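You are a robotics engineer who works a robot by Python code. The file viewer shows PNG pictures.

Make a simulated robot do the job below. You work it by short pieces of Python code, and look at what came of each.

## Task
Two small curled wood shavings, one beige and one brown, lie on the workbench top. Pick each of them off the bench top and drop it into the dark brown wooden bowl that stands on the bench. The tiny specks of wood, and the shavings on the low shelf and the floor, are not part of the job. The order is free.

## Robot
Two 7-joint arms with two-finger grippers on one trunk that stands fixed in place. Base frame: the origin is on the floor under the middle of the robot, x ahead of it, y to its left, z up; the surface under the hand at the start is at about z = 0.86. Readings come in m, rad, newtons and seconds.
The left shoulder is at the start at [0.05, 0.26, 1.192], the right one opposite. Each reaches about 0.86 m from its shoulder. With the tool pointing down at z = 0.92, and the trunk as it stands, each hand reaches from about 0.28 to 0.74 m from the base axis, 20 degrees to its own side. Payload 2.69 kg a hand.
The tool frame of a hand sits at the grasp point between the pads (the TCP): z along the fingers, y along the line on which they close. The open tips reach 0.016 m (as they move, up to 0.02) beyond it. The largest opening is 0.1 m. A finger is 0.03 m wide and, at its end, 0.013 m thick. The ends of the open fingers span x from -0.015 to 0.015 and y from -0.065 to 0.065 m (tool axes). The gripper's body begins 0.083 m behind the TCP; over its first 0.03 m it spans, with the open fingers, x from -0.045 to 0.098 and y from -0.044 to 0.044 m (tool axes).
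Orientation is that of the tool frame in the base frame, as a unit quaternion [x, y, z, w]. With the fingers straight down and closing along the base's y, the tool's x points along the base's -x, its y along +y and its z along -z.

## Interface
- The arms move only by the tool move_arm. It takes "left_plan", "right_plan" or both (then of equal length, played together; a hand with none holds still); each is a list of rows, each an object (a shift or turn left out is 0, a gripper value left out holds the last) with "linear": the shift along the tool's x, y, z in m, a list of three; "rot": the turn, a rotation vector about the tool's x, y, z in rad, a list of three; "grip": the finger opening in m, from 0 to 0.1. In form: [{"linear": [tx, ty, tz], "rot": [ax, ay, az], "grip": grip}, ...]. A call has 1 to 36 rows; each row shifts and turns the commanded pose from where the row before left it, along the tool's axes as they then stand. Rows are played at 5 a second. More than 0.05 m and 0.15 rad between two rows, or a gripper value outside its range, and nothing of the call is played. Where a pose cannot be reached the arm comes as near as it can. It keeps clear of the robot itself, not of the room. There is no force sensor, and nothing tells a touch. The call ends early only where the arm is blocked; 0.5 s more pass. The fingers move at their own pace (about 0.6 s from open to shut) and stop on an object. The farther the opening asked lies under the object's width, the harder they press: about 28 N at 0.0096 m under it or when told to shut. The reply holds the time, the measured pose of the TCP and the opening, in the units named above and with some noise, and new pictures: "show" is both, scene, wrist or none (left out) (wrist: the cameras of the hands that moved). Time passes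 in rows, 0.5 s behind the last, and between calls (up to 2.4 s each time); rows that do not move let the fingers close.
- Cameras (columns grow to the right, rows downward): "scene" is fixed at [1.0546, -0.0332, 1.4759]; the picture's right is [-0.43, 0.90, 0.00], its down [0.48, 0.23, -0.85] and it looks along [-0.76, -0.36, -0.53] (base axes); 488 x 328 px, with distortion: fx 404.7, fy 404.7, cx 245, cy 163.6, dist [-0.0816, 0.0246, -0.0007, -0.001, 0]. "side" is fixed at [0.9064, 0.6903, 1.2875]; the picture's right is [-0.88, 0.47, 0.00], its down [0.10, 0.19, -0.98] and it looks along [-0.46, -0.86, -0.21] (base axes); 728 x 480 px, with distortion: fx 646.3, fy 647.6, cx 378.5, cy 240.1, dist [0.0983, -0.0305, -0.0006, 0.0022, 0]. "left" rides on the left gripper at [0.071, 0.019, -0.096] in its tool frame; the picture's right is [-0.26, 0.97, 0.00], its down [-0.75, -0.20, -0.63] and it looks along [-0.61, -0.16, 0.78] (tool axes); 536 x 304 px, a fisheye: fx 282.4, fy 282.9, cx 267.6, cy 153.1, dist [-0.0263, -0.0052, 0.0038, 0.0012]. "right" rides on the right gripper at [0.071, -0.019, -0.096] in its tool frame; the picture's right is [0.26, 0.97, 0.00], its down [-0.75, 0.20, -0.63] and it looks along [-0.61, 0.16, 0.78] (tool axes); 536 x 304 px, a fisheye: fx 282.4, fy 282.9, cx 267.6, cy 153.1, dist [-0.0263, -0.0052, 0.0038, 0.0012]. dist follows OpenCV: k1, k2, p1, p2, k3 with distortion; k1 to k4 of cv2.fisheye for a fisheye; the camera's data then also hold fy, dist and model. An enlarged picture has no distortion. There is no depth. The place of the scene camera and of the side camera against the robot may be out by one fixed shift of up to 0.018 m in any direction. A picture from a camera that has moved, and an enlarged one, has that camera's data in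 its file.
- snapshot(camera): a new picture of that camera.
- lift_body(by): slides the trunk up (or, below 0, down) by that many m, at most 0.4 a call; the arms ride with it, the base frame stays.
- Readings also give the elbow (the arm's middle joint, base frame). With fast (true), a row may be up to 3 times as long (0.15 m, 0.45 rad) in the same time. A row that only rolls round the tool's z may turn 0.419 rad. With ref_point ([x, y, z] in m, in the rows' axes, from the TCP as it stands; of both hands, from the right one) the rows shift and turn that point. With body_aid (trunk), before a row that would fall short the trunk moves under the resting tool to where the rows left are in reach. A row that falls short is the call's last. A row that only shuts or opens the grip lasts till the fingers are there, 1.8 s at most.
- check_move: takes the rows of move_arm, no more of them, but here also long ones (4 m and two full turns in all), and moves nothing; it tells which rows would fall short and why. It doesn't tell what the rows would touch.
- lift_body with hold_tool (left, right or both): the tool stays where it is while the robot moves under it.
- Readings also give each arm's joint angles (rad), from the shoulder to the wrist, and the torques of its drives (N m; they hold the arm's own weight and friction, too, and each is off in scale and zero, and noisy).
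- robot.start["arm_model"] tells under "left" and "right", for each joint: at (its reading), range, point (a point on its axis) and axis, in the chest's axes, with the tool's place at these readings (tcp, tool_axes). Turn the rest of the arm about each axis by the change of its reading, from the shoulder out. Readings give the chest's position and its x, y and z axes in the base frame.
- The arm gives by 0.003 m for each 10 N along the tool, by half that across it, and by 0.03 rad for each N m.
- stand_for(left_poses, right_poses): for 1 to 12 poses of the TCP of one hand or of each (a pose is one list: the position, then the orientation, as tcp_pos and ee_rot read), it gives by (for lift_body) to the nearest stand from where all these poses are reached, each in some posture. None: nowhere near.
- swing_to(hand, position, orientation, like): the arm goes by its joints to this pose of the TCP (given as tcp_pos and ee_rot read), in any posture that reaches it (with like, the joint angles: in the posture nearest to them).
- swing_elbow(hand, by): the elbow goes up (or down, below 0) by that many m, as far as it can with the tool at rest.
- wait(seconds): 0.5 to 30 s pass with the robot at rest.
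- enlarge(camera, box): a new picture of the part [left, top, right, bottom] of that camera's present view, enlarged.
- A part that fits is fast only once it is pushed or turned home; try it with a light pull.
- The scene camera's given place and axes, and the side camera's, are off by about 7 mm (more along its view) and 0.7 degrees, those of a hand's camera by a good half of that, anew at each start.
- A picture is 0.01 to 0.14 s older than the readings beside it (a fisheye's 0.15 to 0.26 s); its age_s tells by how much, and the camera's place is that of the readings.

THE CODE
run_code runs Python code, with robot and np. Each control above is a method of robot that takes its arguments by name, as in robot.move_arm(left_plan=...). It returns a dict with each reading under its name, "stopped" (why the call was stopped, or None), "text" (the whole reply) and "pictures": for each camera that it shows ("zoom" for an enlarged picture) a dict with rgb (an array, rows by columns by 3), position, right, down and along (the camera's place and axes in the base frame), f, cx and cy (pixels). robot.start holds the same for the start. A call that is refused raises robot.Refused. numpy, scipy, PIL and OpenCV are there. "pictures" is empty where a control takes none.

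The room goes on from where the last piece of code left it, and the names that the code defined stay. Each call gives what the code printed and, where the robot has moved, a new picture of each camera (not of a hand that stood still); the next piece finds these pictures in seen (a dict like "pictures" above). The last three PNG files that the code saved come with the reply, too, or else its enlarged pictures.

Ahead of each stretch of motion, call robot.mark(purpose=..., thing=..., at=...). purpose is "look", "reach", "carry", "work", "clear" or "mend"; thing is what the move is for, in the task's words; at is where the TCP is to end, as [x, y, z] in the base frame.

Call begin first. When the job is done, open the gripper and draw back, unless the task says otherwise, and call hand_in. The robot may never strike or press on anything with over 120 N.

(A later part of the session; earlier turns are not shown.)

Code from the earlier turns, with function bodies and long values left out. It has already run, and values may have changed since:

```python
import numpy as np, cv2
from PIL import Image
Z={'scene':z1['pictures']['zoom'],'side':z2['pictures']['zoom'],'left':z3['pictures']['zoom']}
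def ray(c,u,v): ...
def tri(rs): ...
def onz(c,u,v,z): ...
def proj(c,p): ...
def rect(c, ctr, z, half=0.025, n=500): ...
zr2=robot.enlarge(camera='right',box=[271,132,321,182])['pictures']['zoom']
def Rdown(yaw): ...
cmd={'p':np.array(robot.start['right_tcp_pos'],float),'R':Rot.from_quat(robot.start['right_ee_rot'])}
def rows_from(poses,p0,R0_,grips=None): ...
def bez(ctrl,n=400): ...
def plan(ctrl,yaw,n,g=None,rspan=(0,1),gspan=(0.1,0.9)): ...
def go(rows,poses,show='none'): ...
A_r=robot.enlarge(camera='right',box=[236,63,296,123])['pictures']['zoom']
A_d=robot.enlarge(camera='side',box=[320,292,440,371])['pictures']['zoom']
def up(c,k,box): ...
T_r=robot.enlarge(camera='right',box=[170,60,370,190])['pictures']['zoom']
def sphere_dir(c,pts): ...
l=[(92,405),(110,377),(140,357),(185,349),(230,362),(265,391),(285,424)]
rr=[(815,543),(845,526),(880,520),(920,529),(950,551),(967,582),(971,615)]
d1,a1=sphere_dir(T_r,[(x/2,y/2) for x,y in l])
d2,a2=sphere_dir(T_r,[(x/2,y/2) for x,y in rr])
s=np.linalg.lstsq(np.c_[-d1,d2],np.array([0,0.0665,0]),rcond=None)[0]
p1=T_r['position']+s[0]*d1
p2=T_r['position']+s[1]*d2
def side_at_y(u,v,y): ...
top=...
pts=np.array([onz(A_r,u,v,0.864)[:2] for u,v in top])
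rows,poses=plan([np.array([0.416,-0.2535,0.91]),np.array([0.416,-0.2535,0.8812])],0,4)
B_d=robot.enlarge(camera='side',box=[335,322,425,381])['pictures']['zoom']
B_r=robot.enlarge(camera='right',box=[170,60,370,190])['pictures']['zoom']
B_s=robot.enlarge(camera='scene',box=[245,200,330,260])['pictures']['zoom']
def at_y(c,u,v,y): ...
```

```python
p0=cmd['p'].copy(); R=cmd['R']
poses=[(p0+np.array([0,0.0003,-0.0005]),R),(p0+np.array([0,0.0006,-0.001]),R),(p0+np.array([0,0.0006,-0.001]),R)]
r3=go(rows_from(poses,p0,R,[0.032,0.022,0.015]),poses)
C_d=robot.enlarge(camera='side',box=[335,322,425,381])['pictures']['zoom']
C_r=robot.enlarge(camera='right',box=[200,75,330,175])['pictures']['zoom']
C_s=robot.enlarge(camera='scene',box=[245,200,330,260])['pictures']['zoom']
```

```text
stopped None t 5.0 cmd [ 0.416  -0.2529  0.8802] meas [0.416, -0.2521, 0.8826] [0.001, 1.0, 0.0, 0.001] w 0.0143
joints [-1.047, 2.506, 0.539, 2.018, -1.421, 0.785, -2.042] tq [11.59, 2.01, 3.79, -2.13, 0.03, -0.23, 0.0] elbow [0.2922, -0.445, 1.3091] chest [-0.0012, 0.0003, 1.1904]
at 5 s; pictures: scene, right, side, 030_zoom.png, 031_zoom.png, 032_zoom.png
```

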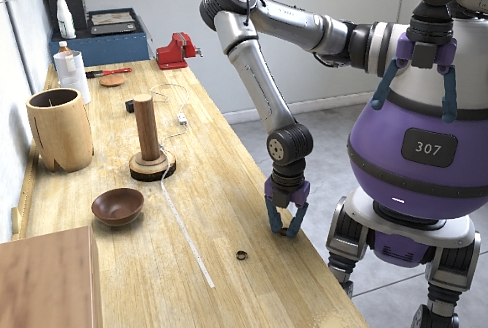

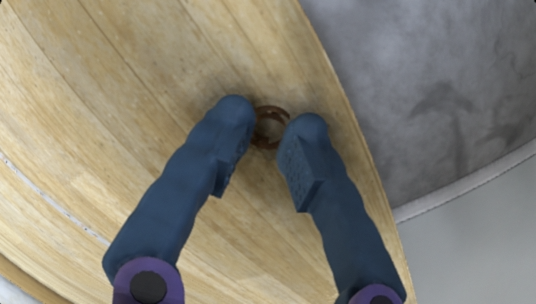

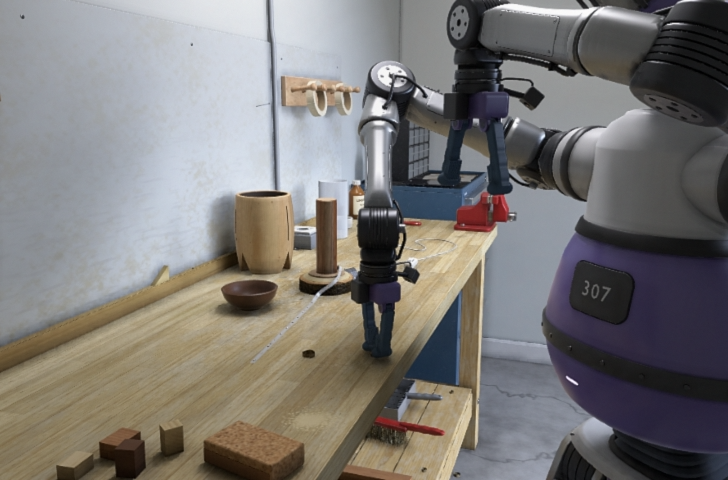

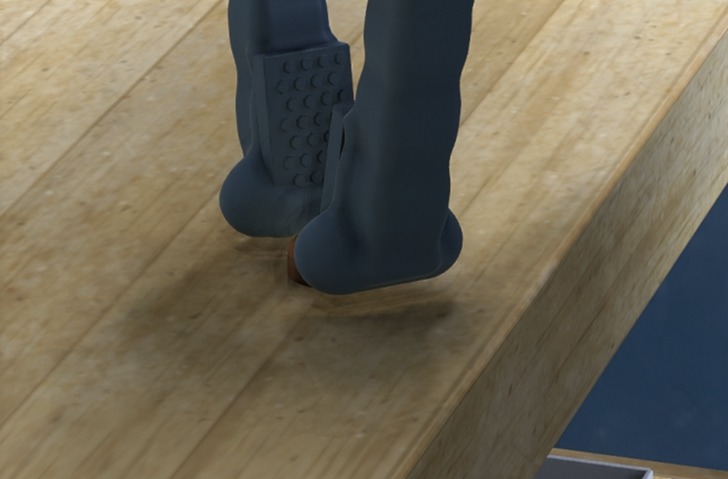

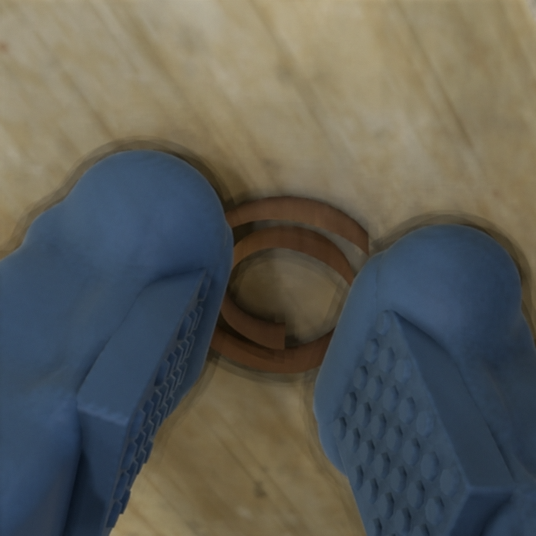

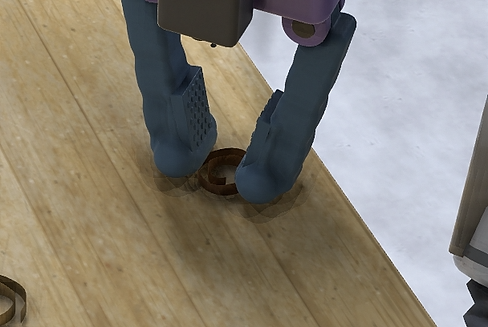

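```python
l=[(70,190),(95,163),(140,150),(185,163),(215,192),(229,225)]
rr=[(390,246),(415,229),(447,224),(485,235),(510,262),(522,300)]
d1,a1=sphere_dir(C_r,l); d2,a2=sphere_dir(C_r,rr)
p1=C_r['position']+d1*0.009/np.sin(a1);p2=C_r['position']+d2*0.0088/np.sin(a2)
print(p1,p2,p2-p1)
for nm,ps,pd in [('far +x bulb',(174,154),(259,198)),('near +x bulb',(258,181),(335,254))]:
    print(nm,tri([ray(C_s,*ps),ray(C_d,*pd)]))
for nm,ps,pd in [('B far +x bulb',(141,147),(229,184)),('B near +x bulb',(291,196),(368,287))]:
    print(nm,tri([ray(B_s,*ps),ray(B_d,*pd)]))
print('end top',onz(C_r,369,254,0.8624),'inner',onz(C_r,286,349,0.8632))
E_d=robot.enlarge(camera='side',box=[355,335,405,368])['pictures']['zoom']
E_s=robot.enlarge(camera='scene',box=[262,215,307,245])['pictures']['zoom']
Image.fromarray(up(E_d,1.5,(0,0,728,480))).save('a.png')
Image.fromarray(up(E_s,2,(0,0,488,328))).save('b.png')
Image.fromarray(up(C_r,2,(0,0,536,536))).save('c.png')
```

```text
[ 0.4073 -0.2699  0.8799] [ 0.4096 -0.2352  0.8756] [ 0.0023  0.0346 -0.0043]
far +x bulb (array([ 0.4143, -0.2677,  0.8706]), [0.006, 0.006])
near +x bulb (array([ 0.4153, -0.2306,  0.871 ]), [0.006, 0.006])
B far +x bulb (array([ 0.4142, -0.2824,  0.8688]), [0.006, 0.006])
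B near +x bulb (array([ 0.4151, -0.2164,  0.8686]), [0.0058, 0.0058])
end top [ 0.4134 -0.242   0.8624] inner [ 0.4298 -0.2482  0.8632]
at 5 s; pictures: a.png, b.png, c.png
```

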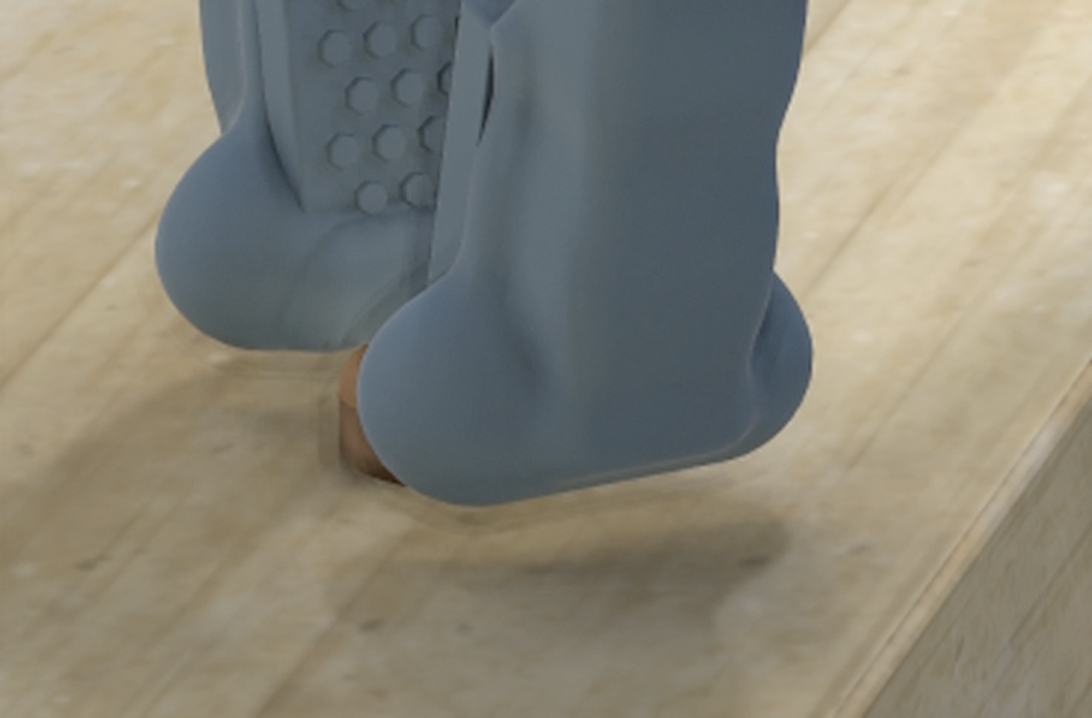

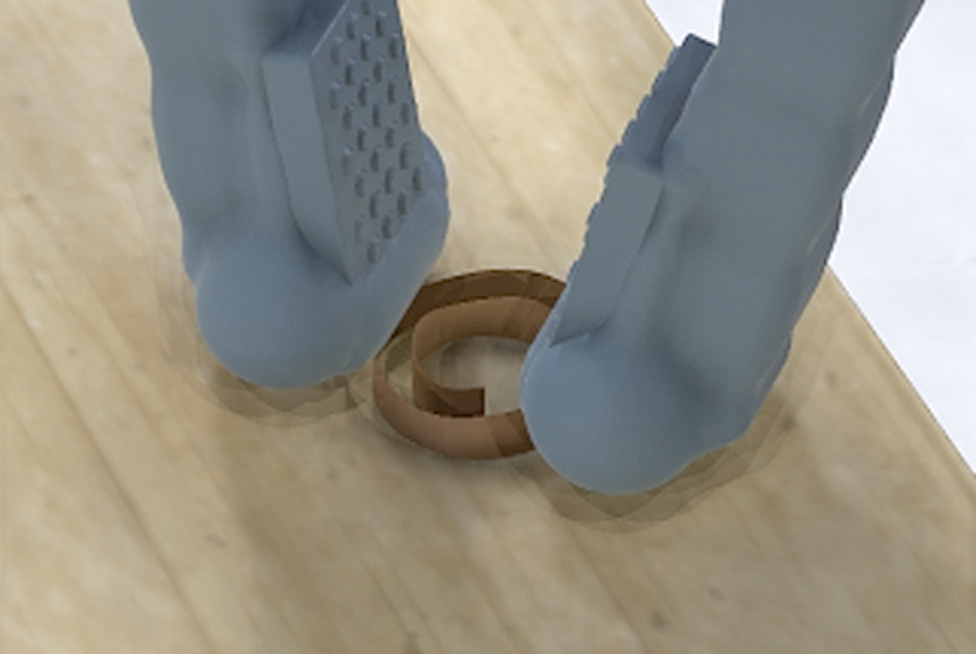

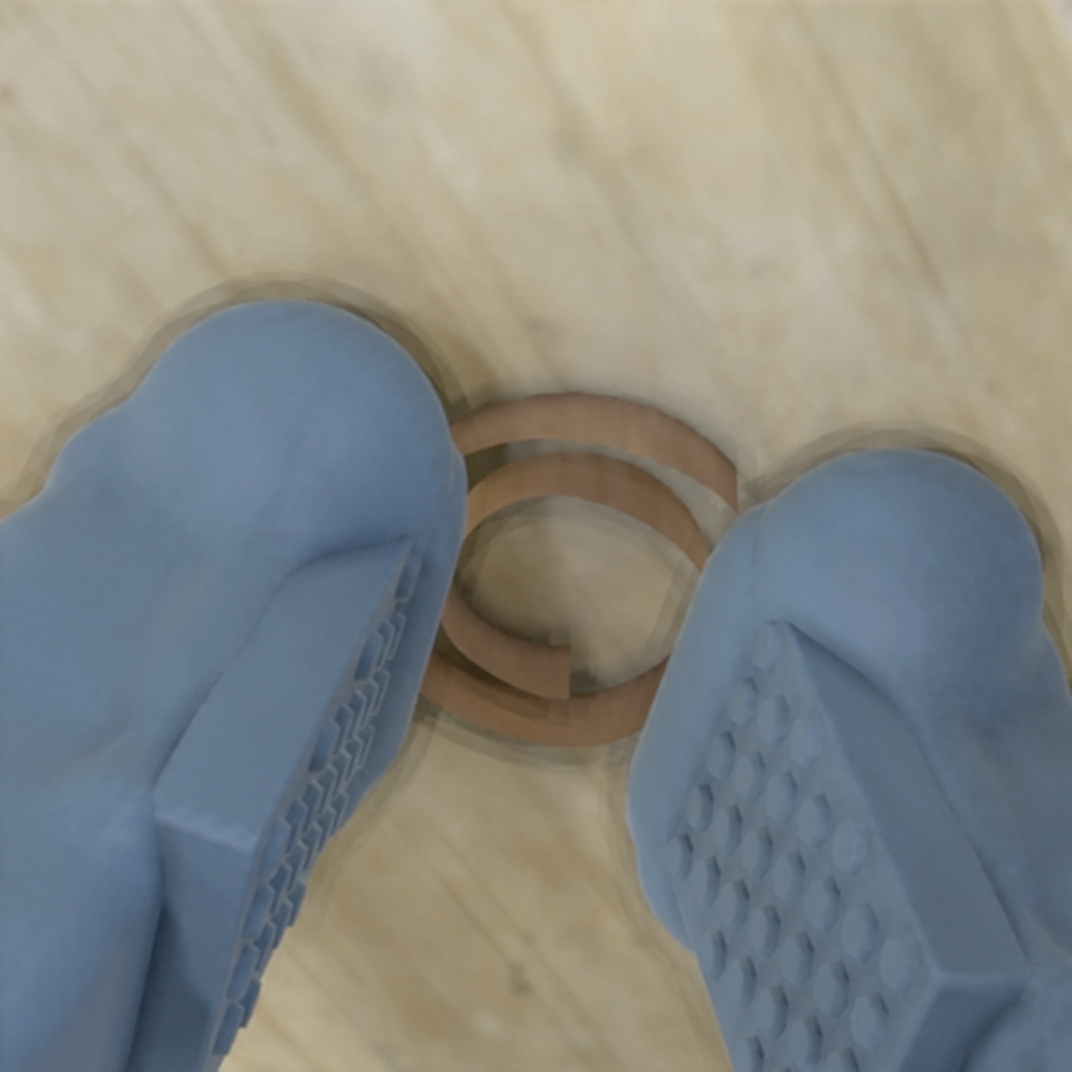

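```python
a=up(B_s,6,(180,130,270,210)); b=up(C_s,6,(180,130,270,210))
m=np.stack([a[...,1],b[...,1],b[...,1]],-1)
a2=up(B_d,6,(260,215,350,295)); b2=up(C_d,6,(260,215,350,295))
m2=np.stack([a2[...,1],b2[...,1],b2[...,1]],-1)
Image.fromarray(np.vstack([np.hstack([a,b,m]),np.hstack([a2,b2,m2])])).save('a.png')
s=robot.snapshot(camera='right'); print({k:v for k,v in s.items() if k!='pictures'})
print(r3['text'])
```

```text
{'stopped': None, 'text': 'taken', 'taken': ''}
time: 5.0
left_tcp_pos: [0.3731, -0.0487, 1.1916]
left_ee_rot: [-0.001, 1.0, 0.0, 0.001]
left_width: 0.1001
left_joint angles: [1.993, 0.072, -1.41, 1.552, -1.145, 1.756, -1.587]
left_joint torques: [15.52, 4.06, 6.25, -3.17, 0.16, -0.12, -0.11]
left_elbow: [0.3499, 0.2641, 1.3301]
right_tcp_pos: [0.416, -0.2521, 0.8826]
right_ee_rot: [0.001, 1.0, 0.0, 0.001]
right_width: 0.0143
right_joint angles: [-1.047, 2.506, 0.539, 2.018, -1.421, 0.785, -2.042]
right_joint torques: [11.59, 2.01, 3.79, -2.13, 0.03, -0.23, 0.0]
right_elbow: [0.2922, -0.445, 1.3091]
right joints allow a turn about the tool's z of: [5.061, -0.873]
trunk travel left (down, up): [-0.25, 0.073]
chest position: [-0.0012, 0.0003, 1.1904]
chest axes: [[1.0, 0.0, 0.0004], [0.0, 1.0, -0.0002], [-0.0004, 0.0002, 1.0]]
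at 5 s; pictures: a.png
```

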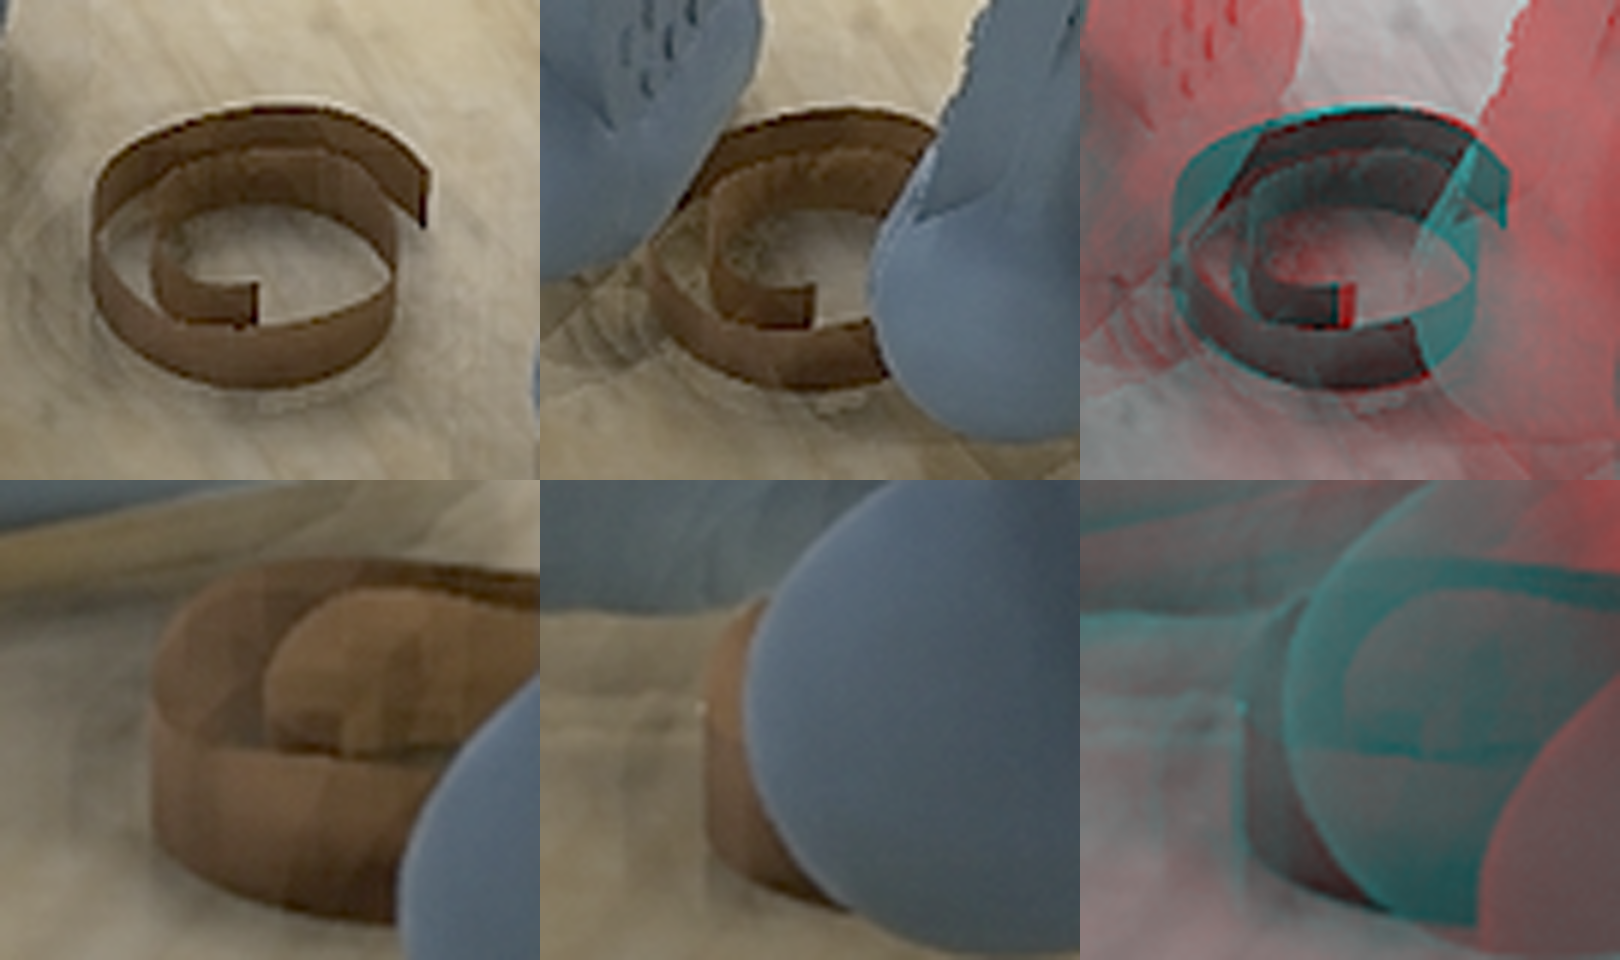

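```python
robot.mark(purpose='mend',thing='brown wood shaving',at=[0.416,-0.252,0.878])
p0=cmd['p'].copy(); R=cmd['R']
poses=[(p0+np.array([0,0.0005,0]),R),(p0+np.array([0,0.001,-0.001]),R),(p0+np.array([0,0.001,-0.0025]),R)]
r4=go(rows_from(poses,p0,R,[0.032,0.032,0.032]),poses)
D_d=robot.enlarge(camera='side',box=[335,322,425,381])['pictures']['zoom']
D_r=robot.enlarge(camera='right',box=[200,75,330,175])['pictures']['zoom']
D_s=robot.enlarge(camera='scene',box=[245,200,330,260])['pictures']['zoom']
```

```text
stopped None t 6.2 cmd [ 0.416  -0.2519  0.8777] meas [0.4147, -0.2525, 0.8795] [0.001, 1.0, 0.0, 0.001] w 0.0314
joints [-1.056, 2.513, 0.538, 2.016, -1.429, 0.777, -2.033] tq [12.49, 1.77, 3.95, -1.97, 0.05, -0.08, -0.04] elbow [0.2986, -0.4454, 1.307] chest [-0.0011, 0.0003, 1.1904]
at 7 s; pictures: scene, right, side, 038_zoom.png, 039_zoom.png, 040_zoom.png
```

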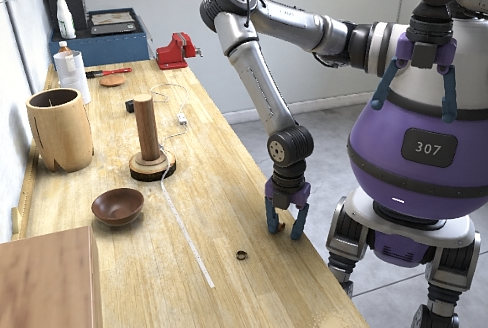

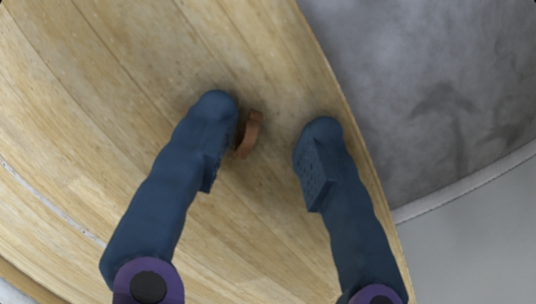

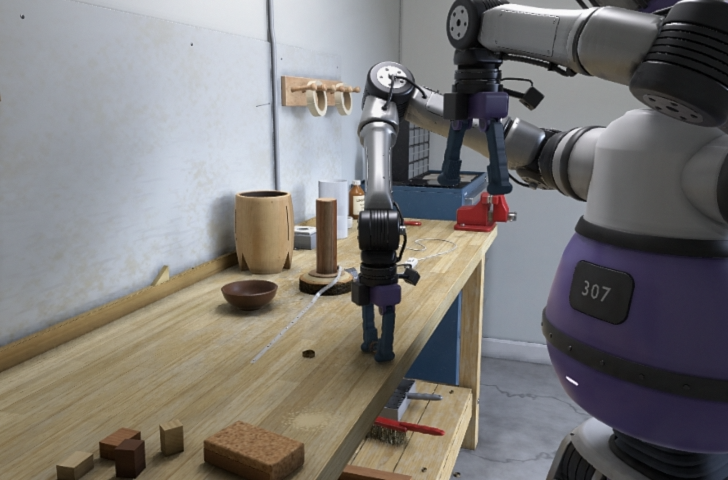

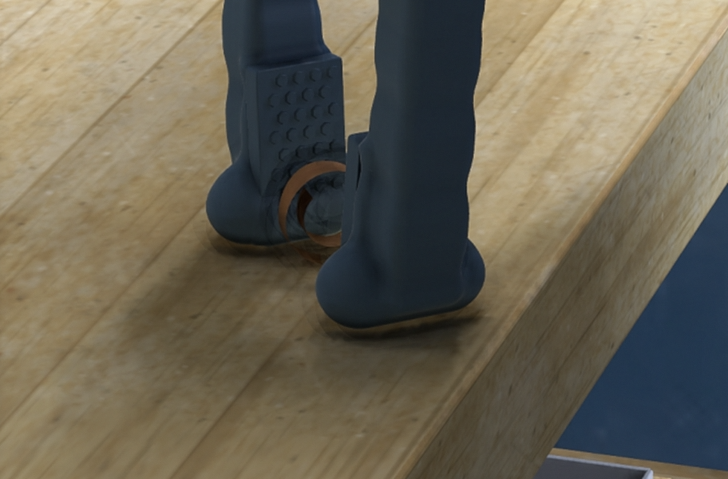

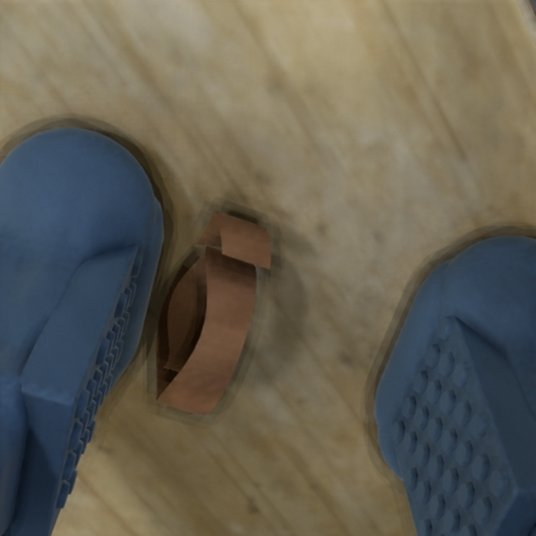

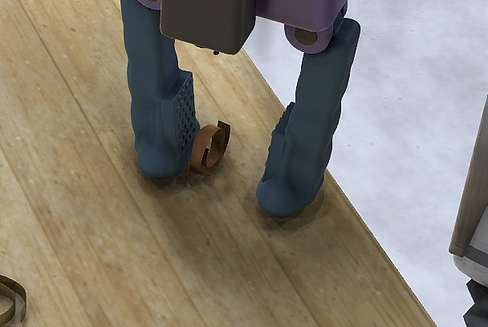

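```python
E_d=robot.enlarge(camera='side',box=[355,333,405,366])['pictures']['zoom']
E_s=robot.enlarge(camera='scene',box=[262,212,307,242])['pictures']['zoom']
E_r=robot.enlarge(camera='right',box=[200,75,330,175])['pictures']['zoom']
Image.fromarray(up(E_d,1.5,(0,0,728,480))).save('a.png')
Image.fromarray(up(E_s,2,(0,0,488,328))).save('b.png')
Image.fromarray(up(E_r,2,(0,0,536,536))).save('c.png')
print('near bulb bottom',at_y(D_d,357,328,-0.2220), 'far',at_y(D_d,262,246,-0.2735))
for nm,ps,pd in [('far +x bulb',(159,158),(246,205)),('near +x bulb',(280,196),(357,288))]:
    print(nm,tri([ray(D_s,*ps),ray(D_d,*pd)]))
print('shaving',tri([ray(D_s,210,148),ray(D_d,322,205)]))
```

```text
near bulb bottom [ 0.4188 -0.222   0.8532] far [ 0.4149 -0.2735  0.8525]
far +x bulb (array([ 0.4145, -0.2741,  0.8666]), [0.0057, 0.0057])
near +x bulb (array([ 0.4152, -0.2209,  0.8668]), [0.0059, 0.0059])
shaving (array([ 0.4054, -0.2553,  0.8716]), [0.006, 0.006])
at 7 s; pictures: a.png, b.png, c.png
```

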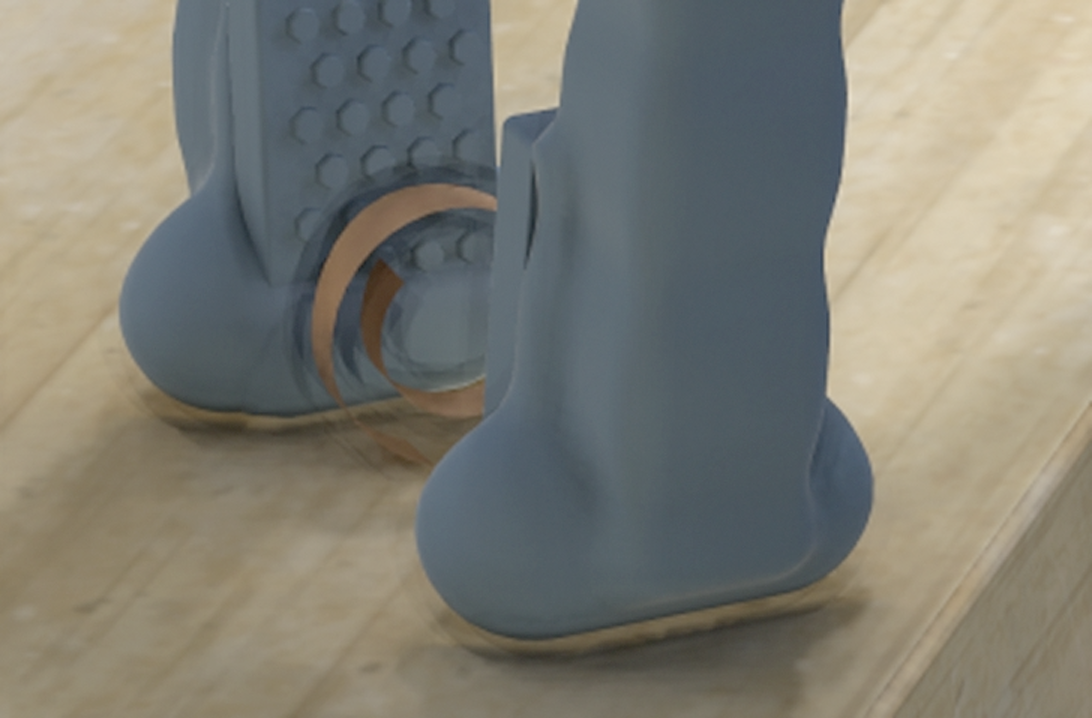

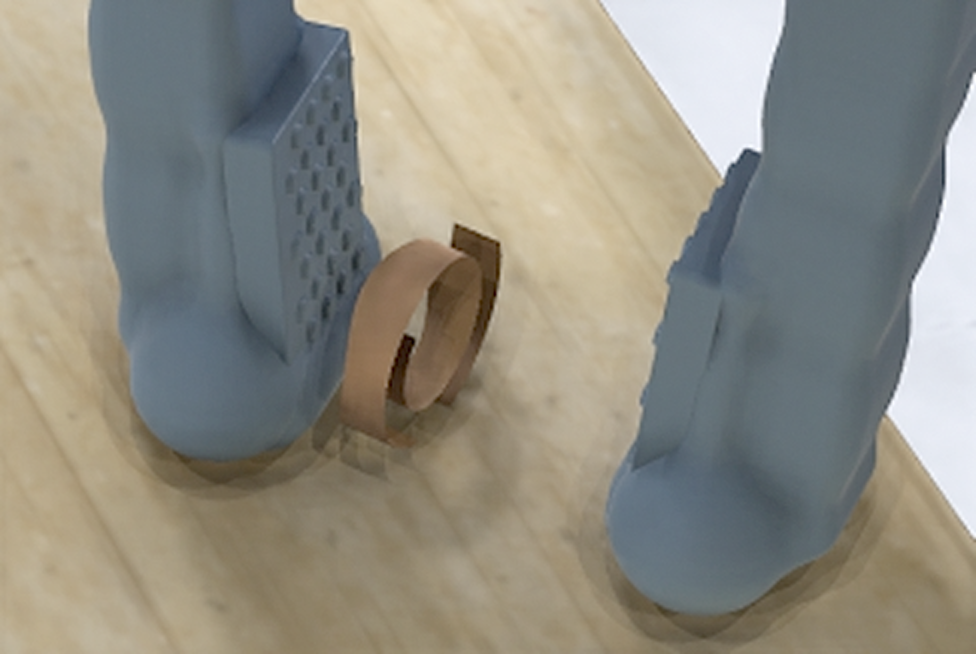

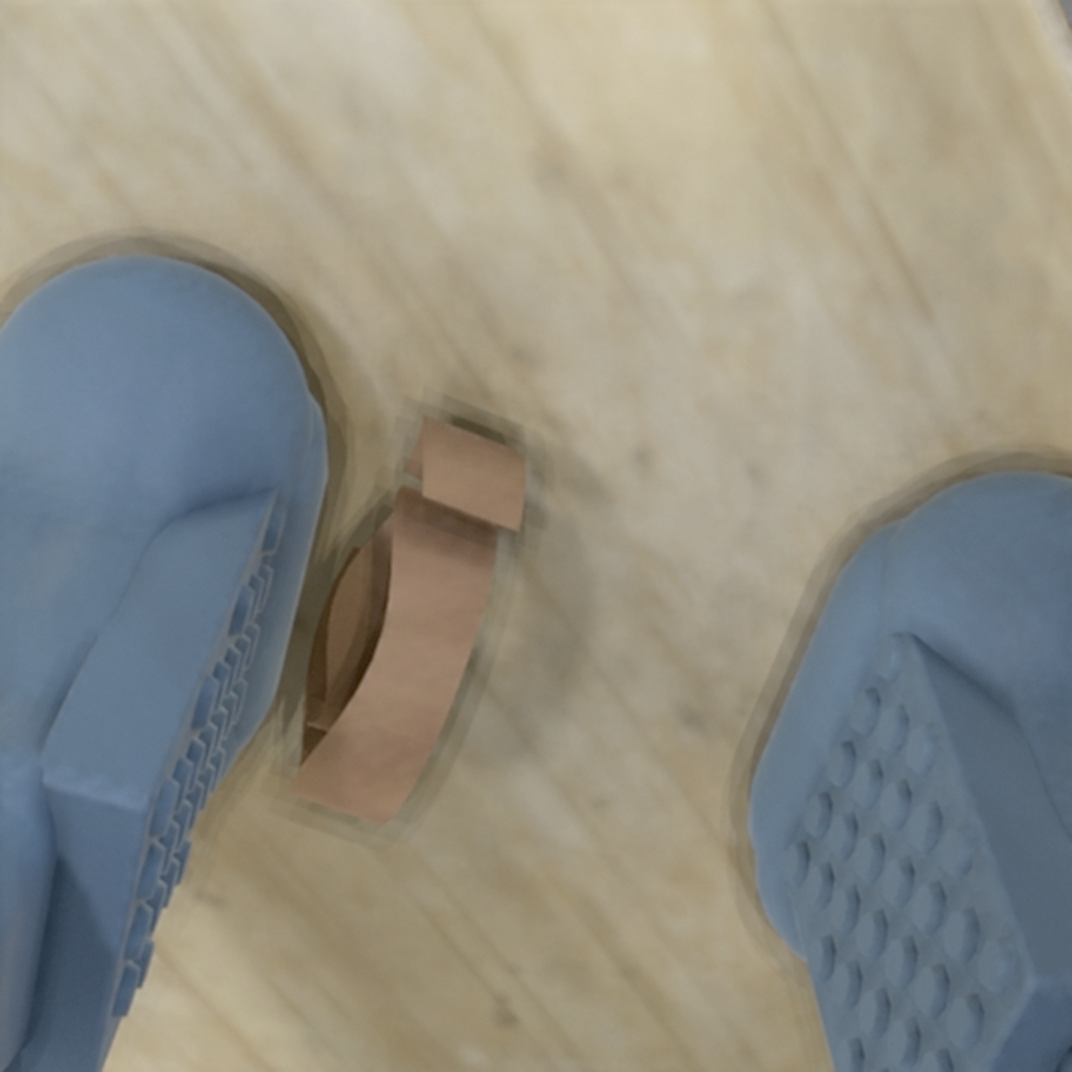

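```python
robot.mark(purpose='mend',thing='brown wood shaving',at=[0.416,-0.2595,0.8815])
p0=cmd['p'].copy(); R=cmd['R']
q=p0+np.array([0,-0.0077,0.004])
poses=[(p0+np.array([0,-0.003,0.003]),R),(q,R),(q,R),(q,R),(q,R)]
r5=go(rows_from(poses,p0,R,[0.032,0.024,0.015,0.008,0.001]),poses)
F_d=robot.enlarge(camera='side',box=[350,330,410,370])['pictures']['zoom']
F_r=robot.enlarge(camera='right',box=[200,75,330,175])['pictures']['zoom']
F_s=robot.enlarge(camera='scene',box=[257,208,312,245])['pictures']['zoom']
```

```text
stopped None t 8.9 cmd [ 0.416  -0.2596  0.8817] meas [0.4163, -0.2595, 0.8822] [0.001, 1.0, 0.0, 0.001] w 0.006
joints [-1.04, 2.489, 0.527, 2.019, -1.422, 0.785, -2.059] tq [13.37, 1.75, 4.14, -1.94, 0.01, -0.02, -0.02] elbow [0.2863, -0.4496, 1.3121] chest [-0.0009, 0.0002, 1.1903]
at 9 s; pictures: scene, right, side, 046_zoom.png, 047_zoom.png, 048_zoom.png
```

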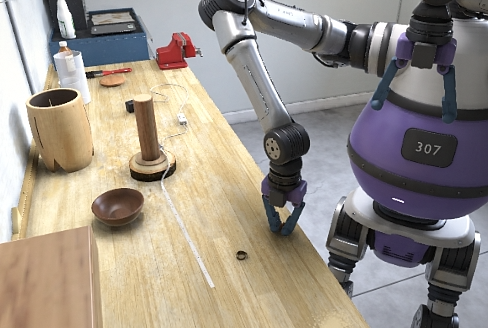

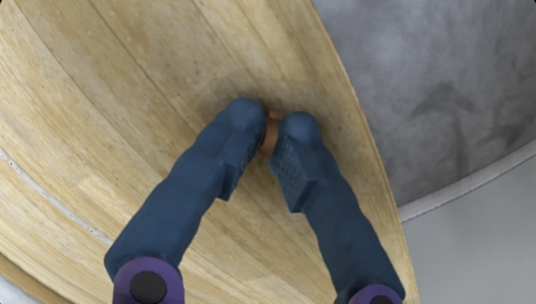

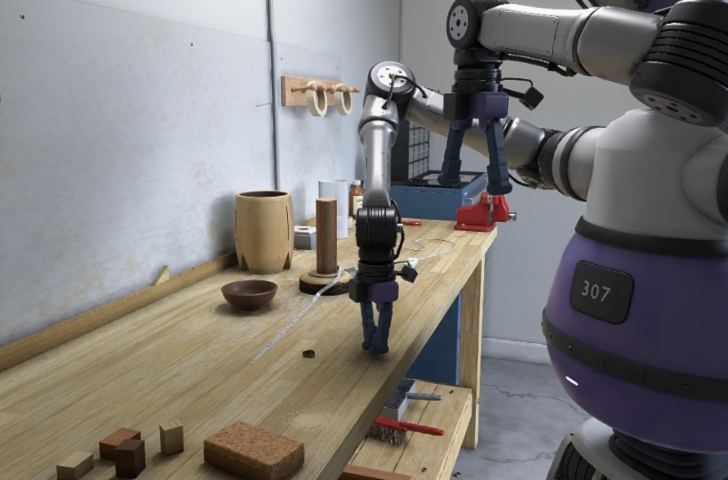

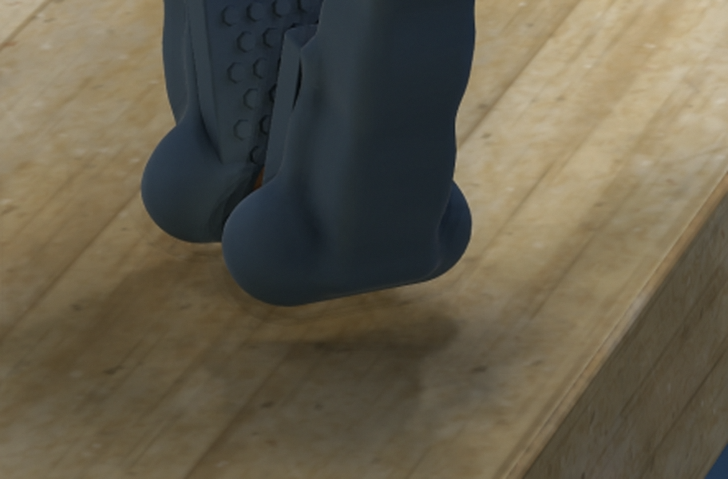

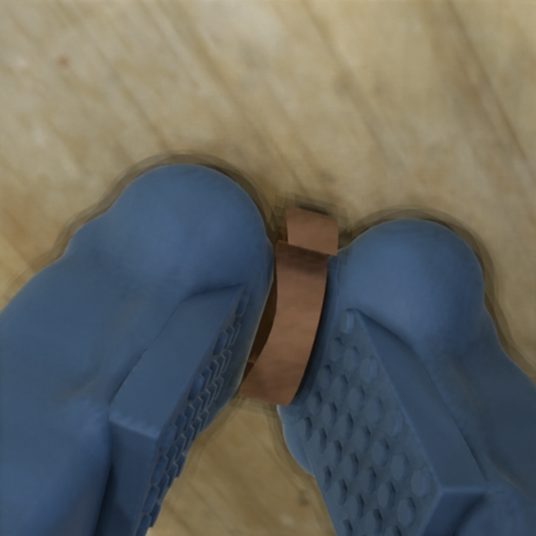

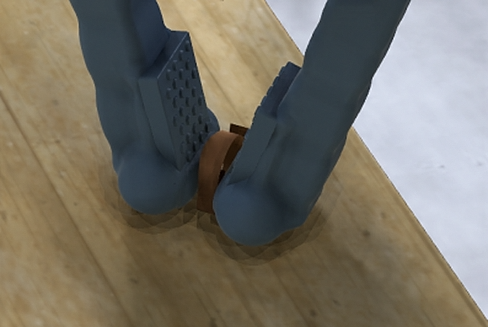

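```python
bowl=np.array([0.530,-0.617,0.908])
ctrl=[(0.416,-0.262,0.985),(0.47,-0.44,0.975),(0.532,-0.625,1.035),bowl]
rows,poses=plan(ctrl,-35,14,rspan=(0.1,0.85))
for p,R in poses: print(p,round(np.linalg.norm(p[:2]-bowl[:2]),3))
print(robot.check_move(right_plan=rows)['text'])
robot.mark(purpose='carry',thing='brown wood shaving',at=[float(x) for x in bowl])
r6=go(rows,poses)
G_s=robot.enlarge(camera='scene',box=[78,165,168,240])['pictures']['zoom']
G_d=robot.enlarge(camera='side',box=[200,250,300,326])['pictures']['zoom']
```

```text
rows 14 len 0.463 max step 0.0448 max rot 0.079
[ 0.4163 -0.2609  0.8937] 0.374
[ 0.4187 -0.2692  0.915 ] 0.365
[ 0.4249 -0.2899  0.9367] 0.344
[ 0.4343 -0.3206  0.9538] 0.311
[ 0.4458 -0.3575  0.9665] 0.273
[ 0.4585 -0.3979  0.9758] 0.23
[ 0.4719 -0.4401  0.9823] 0.186
[ 0.4856 -0.4826  0.9858] 0.142
[ 0.4989 -0.5239  0.9856] 0.098
[ 0.5115 -0.5622  0.98  ] 0.058
[ 0.522  -0.5939  0.9659] 0.024
[ 0.5283 -0.6123  0.9425] 0.005
[ 0.53   -0.6171  0.9201] 0.0
[ 0.53  -0.617  0.908] 0.0
every row is in reach
stopped None t 12.3 cmd [ 0.53  -0.617  0.908] meas [0.5282, -0.6172, 0.9103] [0.299, 0.954, 0.0, 0.004] w 0.006
joints [-1.154, 2.407, 0.028, 0.92, -0.356, 0.993, -3.018] tq [16.04, 4.19, 1.52, -8.41, -0.03, 0.07, -0.01] elbow [0.2847, -0.4793, 1.2721] chest [-0.0011, 0.0002, 1.19]
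at 12 s; pictures: scene, right, side, 052_zoom.png, 053_zoom.png
```

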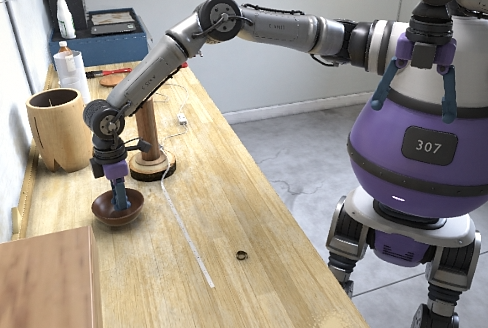

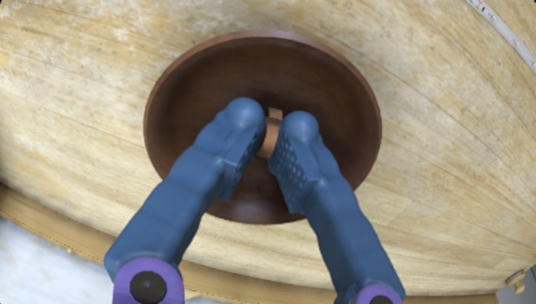

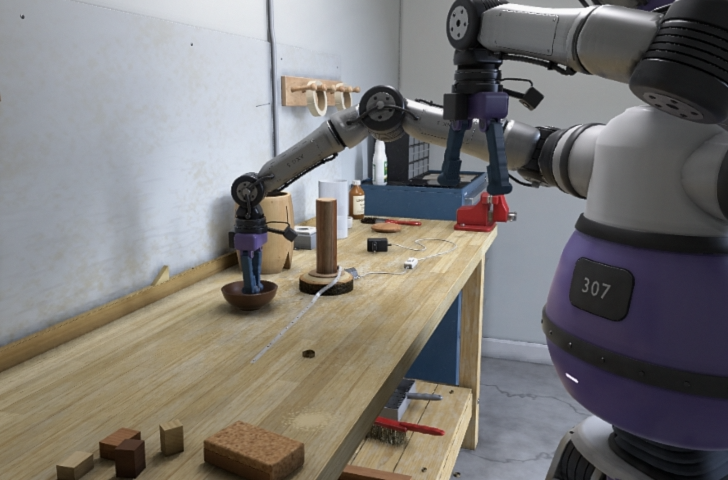

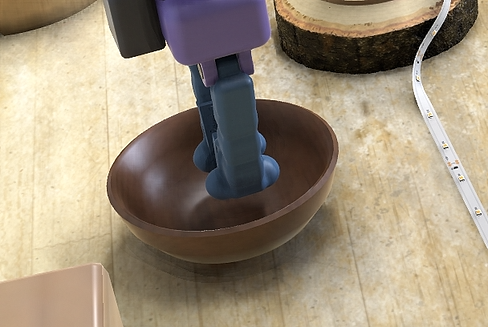

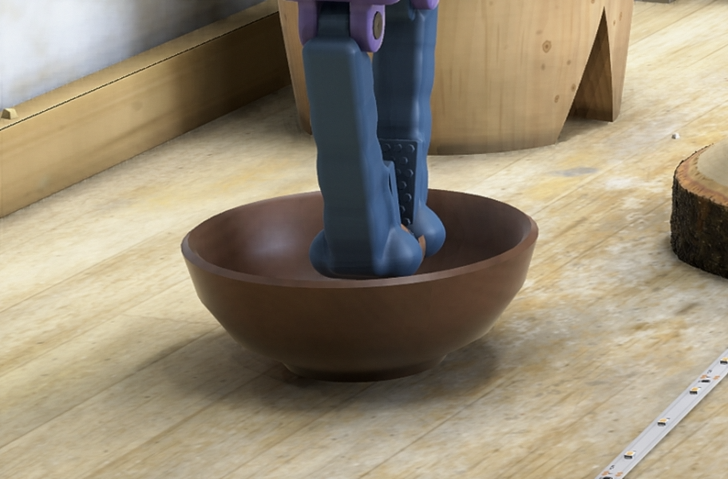

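```python
H_s=robot.enlarge(camera='scene',box=[222,242,262,269])['pictures']['zoom']
H_d=robot.enlarge(camera='side',box=[289,341,329,367])['pictures']['zoom']
Image.fromarray(up(H_s,2,(0,0,488,328))).save('a.png')
Image.fromarray(up(H_d,1.5,(0,0,728,480))).save('b.png')
Image.fromarray(up(zr2,2,(0,0,536,536))).save('c.png')
```

```text
at 12 s; pictures: a.png, b.png, c.png
```

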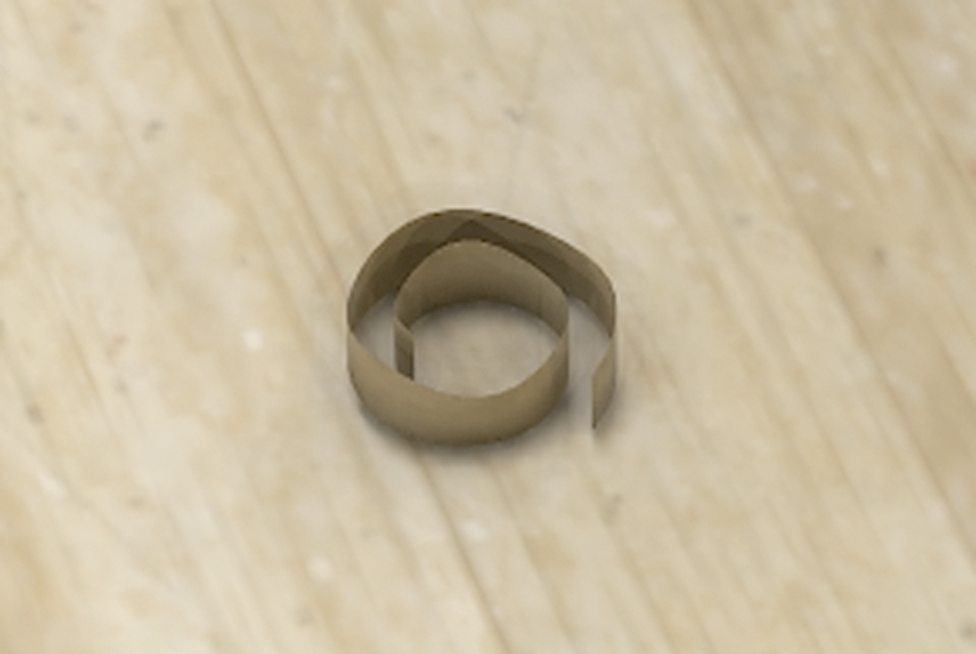

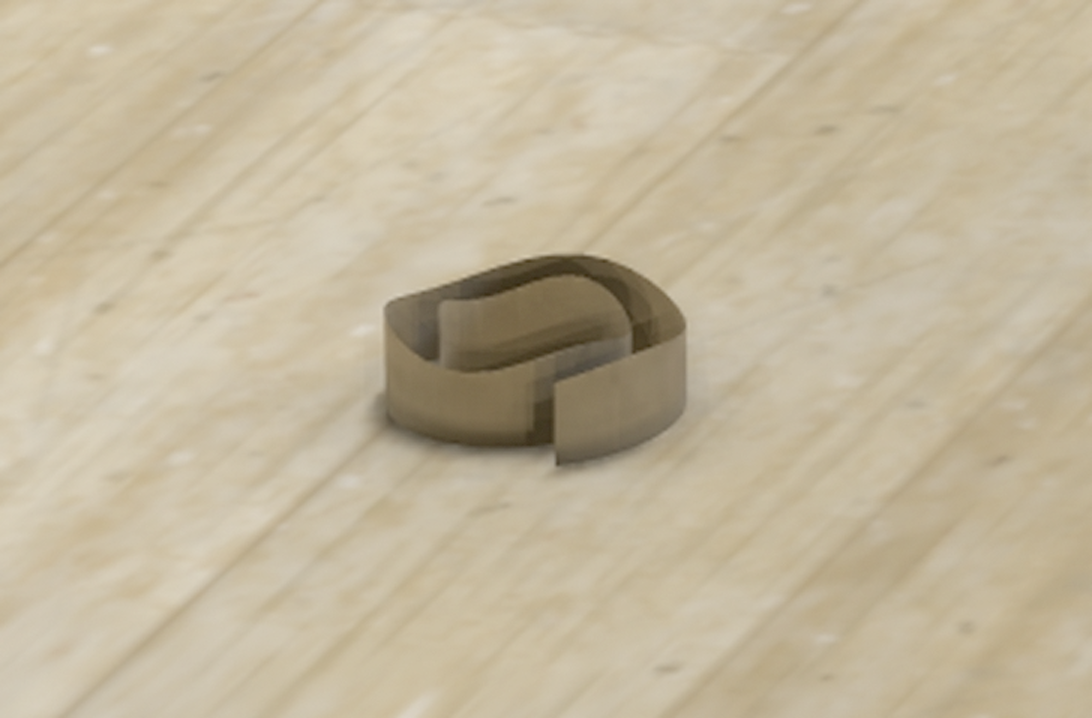

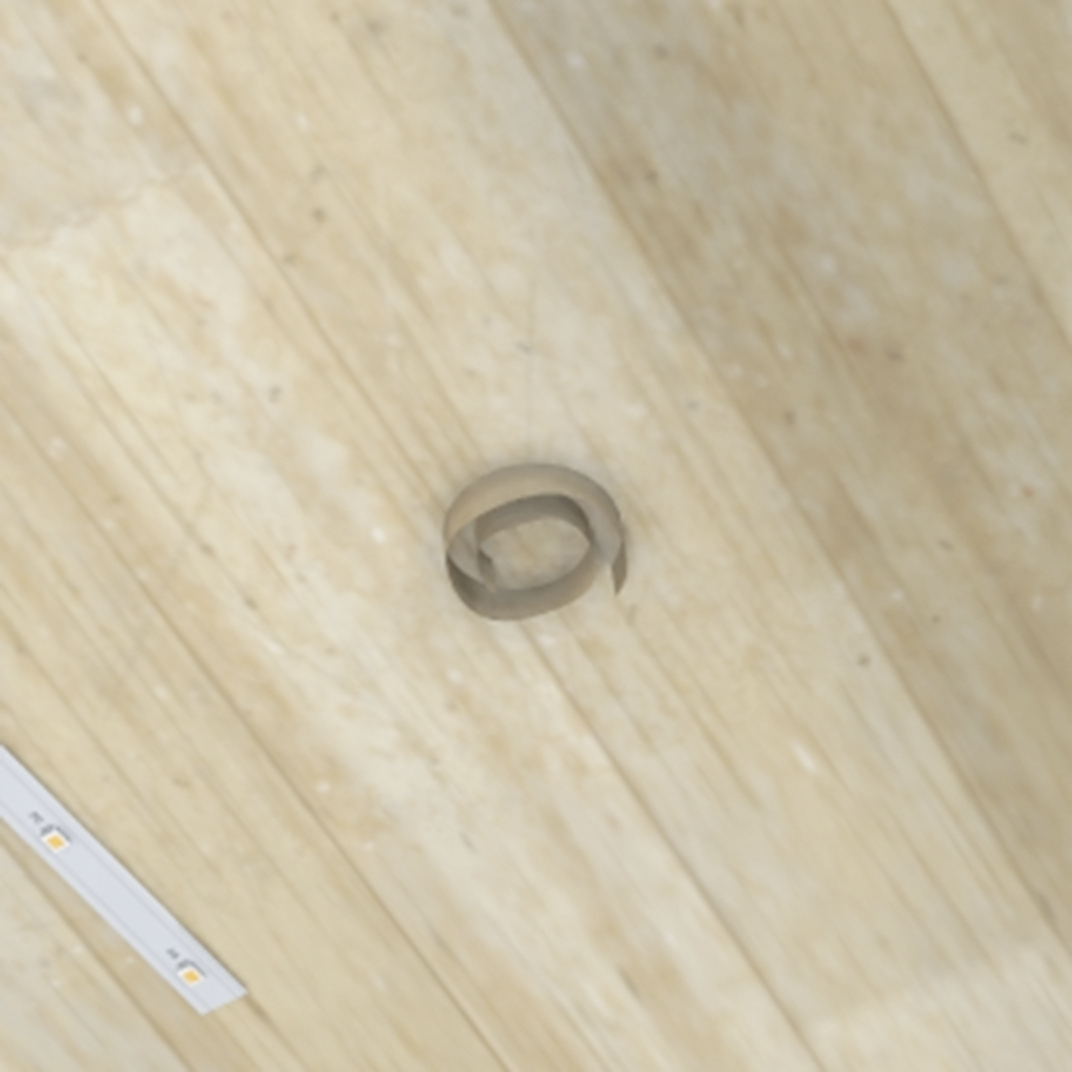

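```python
from scipy.optimize import least_squares
zb=0.858
# bottom edges seen on the outer side, per camera (own frame offsets are fitted)
bs=[(349,372),(362,405),(390,430),(425,442),(462,445),(500,438),(535,420),(558,397),(568,368)]; bs_end=(594,429); bs2=[(606,410),(615,380)]
bd=[(386,410),(410,428),(450,440),(490,444),(530,444)]; bd_end=(556,465); bd2=[(600,459),(640,446),(672,427),(686,405)]
br=[(444,530),(455,500),(480,477),(510,466),(545,463),(580,472),(606,492),(622,520)]
f=lambda c,pts,k: np.array([onz(c,u/k,v/k,zb)[:2] for u,v in pts])
Ps=f(H_s,bs,2);Ps2=f(H_s,bs2+[bs_end],2);Pd=f(H_d,bd,1.5);Pd2=f(H_d,[bd_end]+bd2,1.5);Pr=f(zr2,br,2)
od=Ps2[-1]-Pd2[0]
def polar(p,c): d=p-c; return np.arctan2(d[:,1],d[:,0]),np.hypot(*d.T)
the=np.radians(70)
def unwrap(th,outer):  # angle back from the outer end, counter-clockwise
    t=(th-the+0.3)%(2*np.pi)-0.3
    return t if outer else np.where(t<2.0,t+2*np.pi,t)
def res(x):
    c=x[:2];out=[]
    for p,o in [(Ps,False),(Ps2,True),(Pd+od,False),(Pd2+od,True),(Pr+x[4:6],True)]:
        th,r=polar(p,c); out+=list(r-(x[2]-x[3]*unwrap(th,o)))
    out+=list(0.05*(x[4:6]-np.array([-0.024,0.0])))
    return np.array(out)*1000
fit=least_squares(res,[0.502,-0.305,0.013,0.0006,-0.028,-0.002]);x=fit.x;print(x,np.abs(fit.fun).max())
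c0=x[:2]; print('end angle',np.degrees(polar(Ps2[-1:],c0)[0]))
t=np.linspace(0,2*np.pi+1,400); sp=c0+(x[2]-x[3]*t)[:,None]*np.c_[np.cos(the+t),np.sin(the+t)]
for a in range(0,180,15):
    d=np.array([np.cos(np.radians(a)),np.sin(np.radians(a))]); q=sp@d
    print(a,round(q.max()-q.min(),4),'mid off',round((q.max()+q.min())/2-c0@d,4),end=' | ')
print()
def heights(c,pts,k,off,side):
    for u,v in pts:
        o,d=ray(c,u/k,v/k); best=[]
        n=np.array([-d[1],d[0]]); e=(sp-off-o[:2])@n
        for i in np.where(e[:-1]*e[1:]<0)[0]:
            s=((sp[i]-off-o[:2])@d[:2])/(d[:2]@d[:2]); best.append((s,np.degrees(the+t[i]),(o[2]+s*d[2]-zb)*1000))
        best=[b for b in best if 2<b[2]<11]
        print('  ',(u,v),[(round(b[1]),round(b[2],1)) for b in best])
print('scene');heights(H_s,[(593,375),(608,348),(612,280),(590,259),(550,235),(500,214),(460,209),(420,219),(380,248),(355,285),(352,333),(380,362),(420,385),(470,397),(520,385),(555,352)],2,np.zeros(2),0)
print('side');heights(H_d,[(557,381),(600,368),(650,349),(680,333),(670,296),(630,269),(570,254),(510,266),(450,286),(400,298),(390,333),(420,357),(470,371),(520,361)],1.5,od,0)
```

```text
[ 0.5059 -0.3041  0.0136  0.0007 -0.0241  0.0005] 0.4547478837247342
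end angle [79.4573]
0 0.0222 mid off -0.0012 | 15 0.0218 mid off -0.0012 | 30 0.0223 mid off -0.0007 | 45 0.024 mid off 0.0003 | 60 0.0249 mid off 0.001 | 75 0.0249 mid off 0.0012 | 90 0.0245 mid off 0.0012 | 105 0.0241 mid off 0.0012 | 120 0.0237 mid off 0.0012 | 135 0.0233 mid off 0.0012 | 150 0.0229 mid off 0.0012 | 165 0.0226 mid off 0.0012 | 
scene
   (593, 375) [(78, np.float64(6.7))]
   (608, 348) [(90, np.float64(7.6))]
   (612, 280) [(130, np.float64(6.8))]
   (590, 259) [(148, np.float64(5.6))]
   (550, 235) [(170, np.float64(5.3))]
   (500, 214) [(192, np.float64(6.3))]
   (460, 209) [(209, np.float64(6.8))]
   (420, 219) [(227, np.float64(6.6))]
   (380, 248) [(249, np.float64(5.6))]
   (355, 285) [(270, np.float64(4.5))]
   (352, 333) [(311, np.float64(6.3))]
   (380, 362) [(337, np.float64(6.8))]
   (420, 385) [(360, np.float64(6.3))]
   (470, 397) [(386, np.float64(5.5))]
   (520, 385) [(414, np.float64(5.5))]
   (555, 352) [(443, np.float64(6.0))]
side
   (557, 381) [(79, np.float64(6.5)), (447, np.float64(4.5))]
   (600, 368) [(94, np.float64(6.9)), (473, np.float64(4.5))]
   (650, 349) [(115, np.float64(7.0))]
   (680, 333) [(136, np.float64(6.5)), (172, np.float64(3.3))]
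   (670, 296) [(128, np.float64(10.1)), (181, np.float64(5.6))]
   (630, 269) [(203, np.float64(6.4))]
   (570, 254) [(228, np.float64(6.8))]
   (510, 266) [(250, np.float64(5.8))]
   (450, 286) [(275, np.float64(5.0))]
   (400, 298) [(302, np.float64(5.7)), (368, np.float64(10.1))]
   (390, 333) [(311, np.float64(3.5)), (359, np.float64(6.8))]
   (420, 357) [(381, np.float64(6.1))]
   (470, 371) [(406, np.float64(5.7))]
   (520, 361) [(429, np.float64(6.5))]
at 12 s; pictures: none, as the robot has not moved
```

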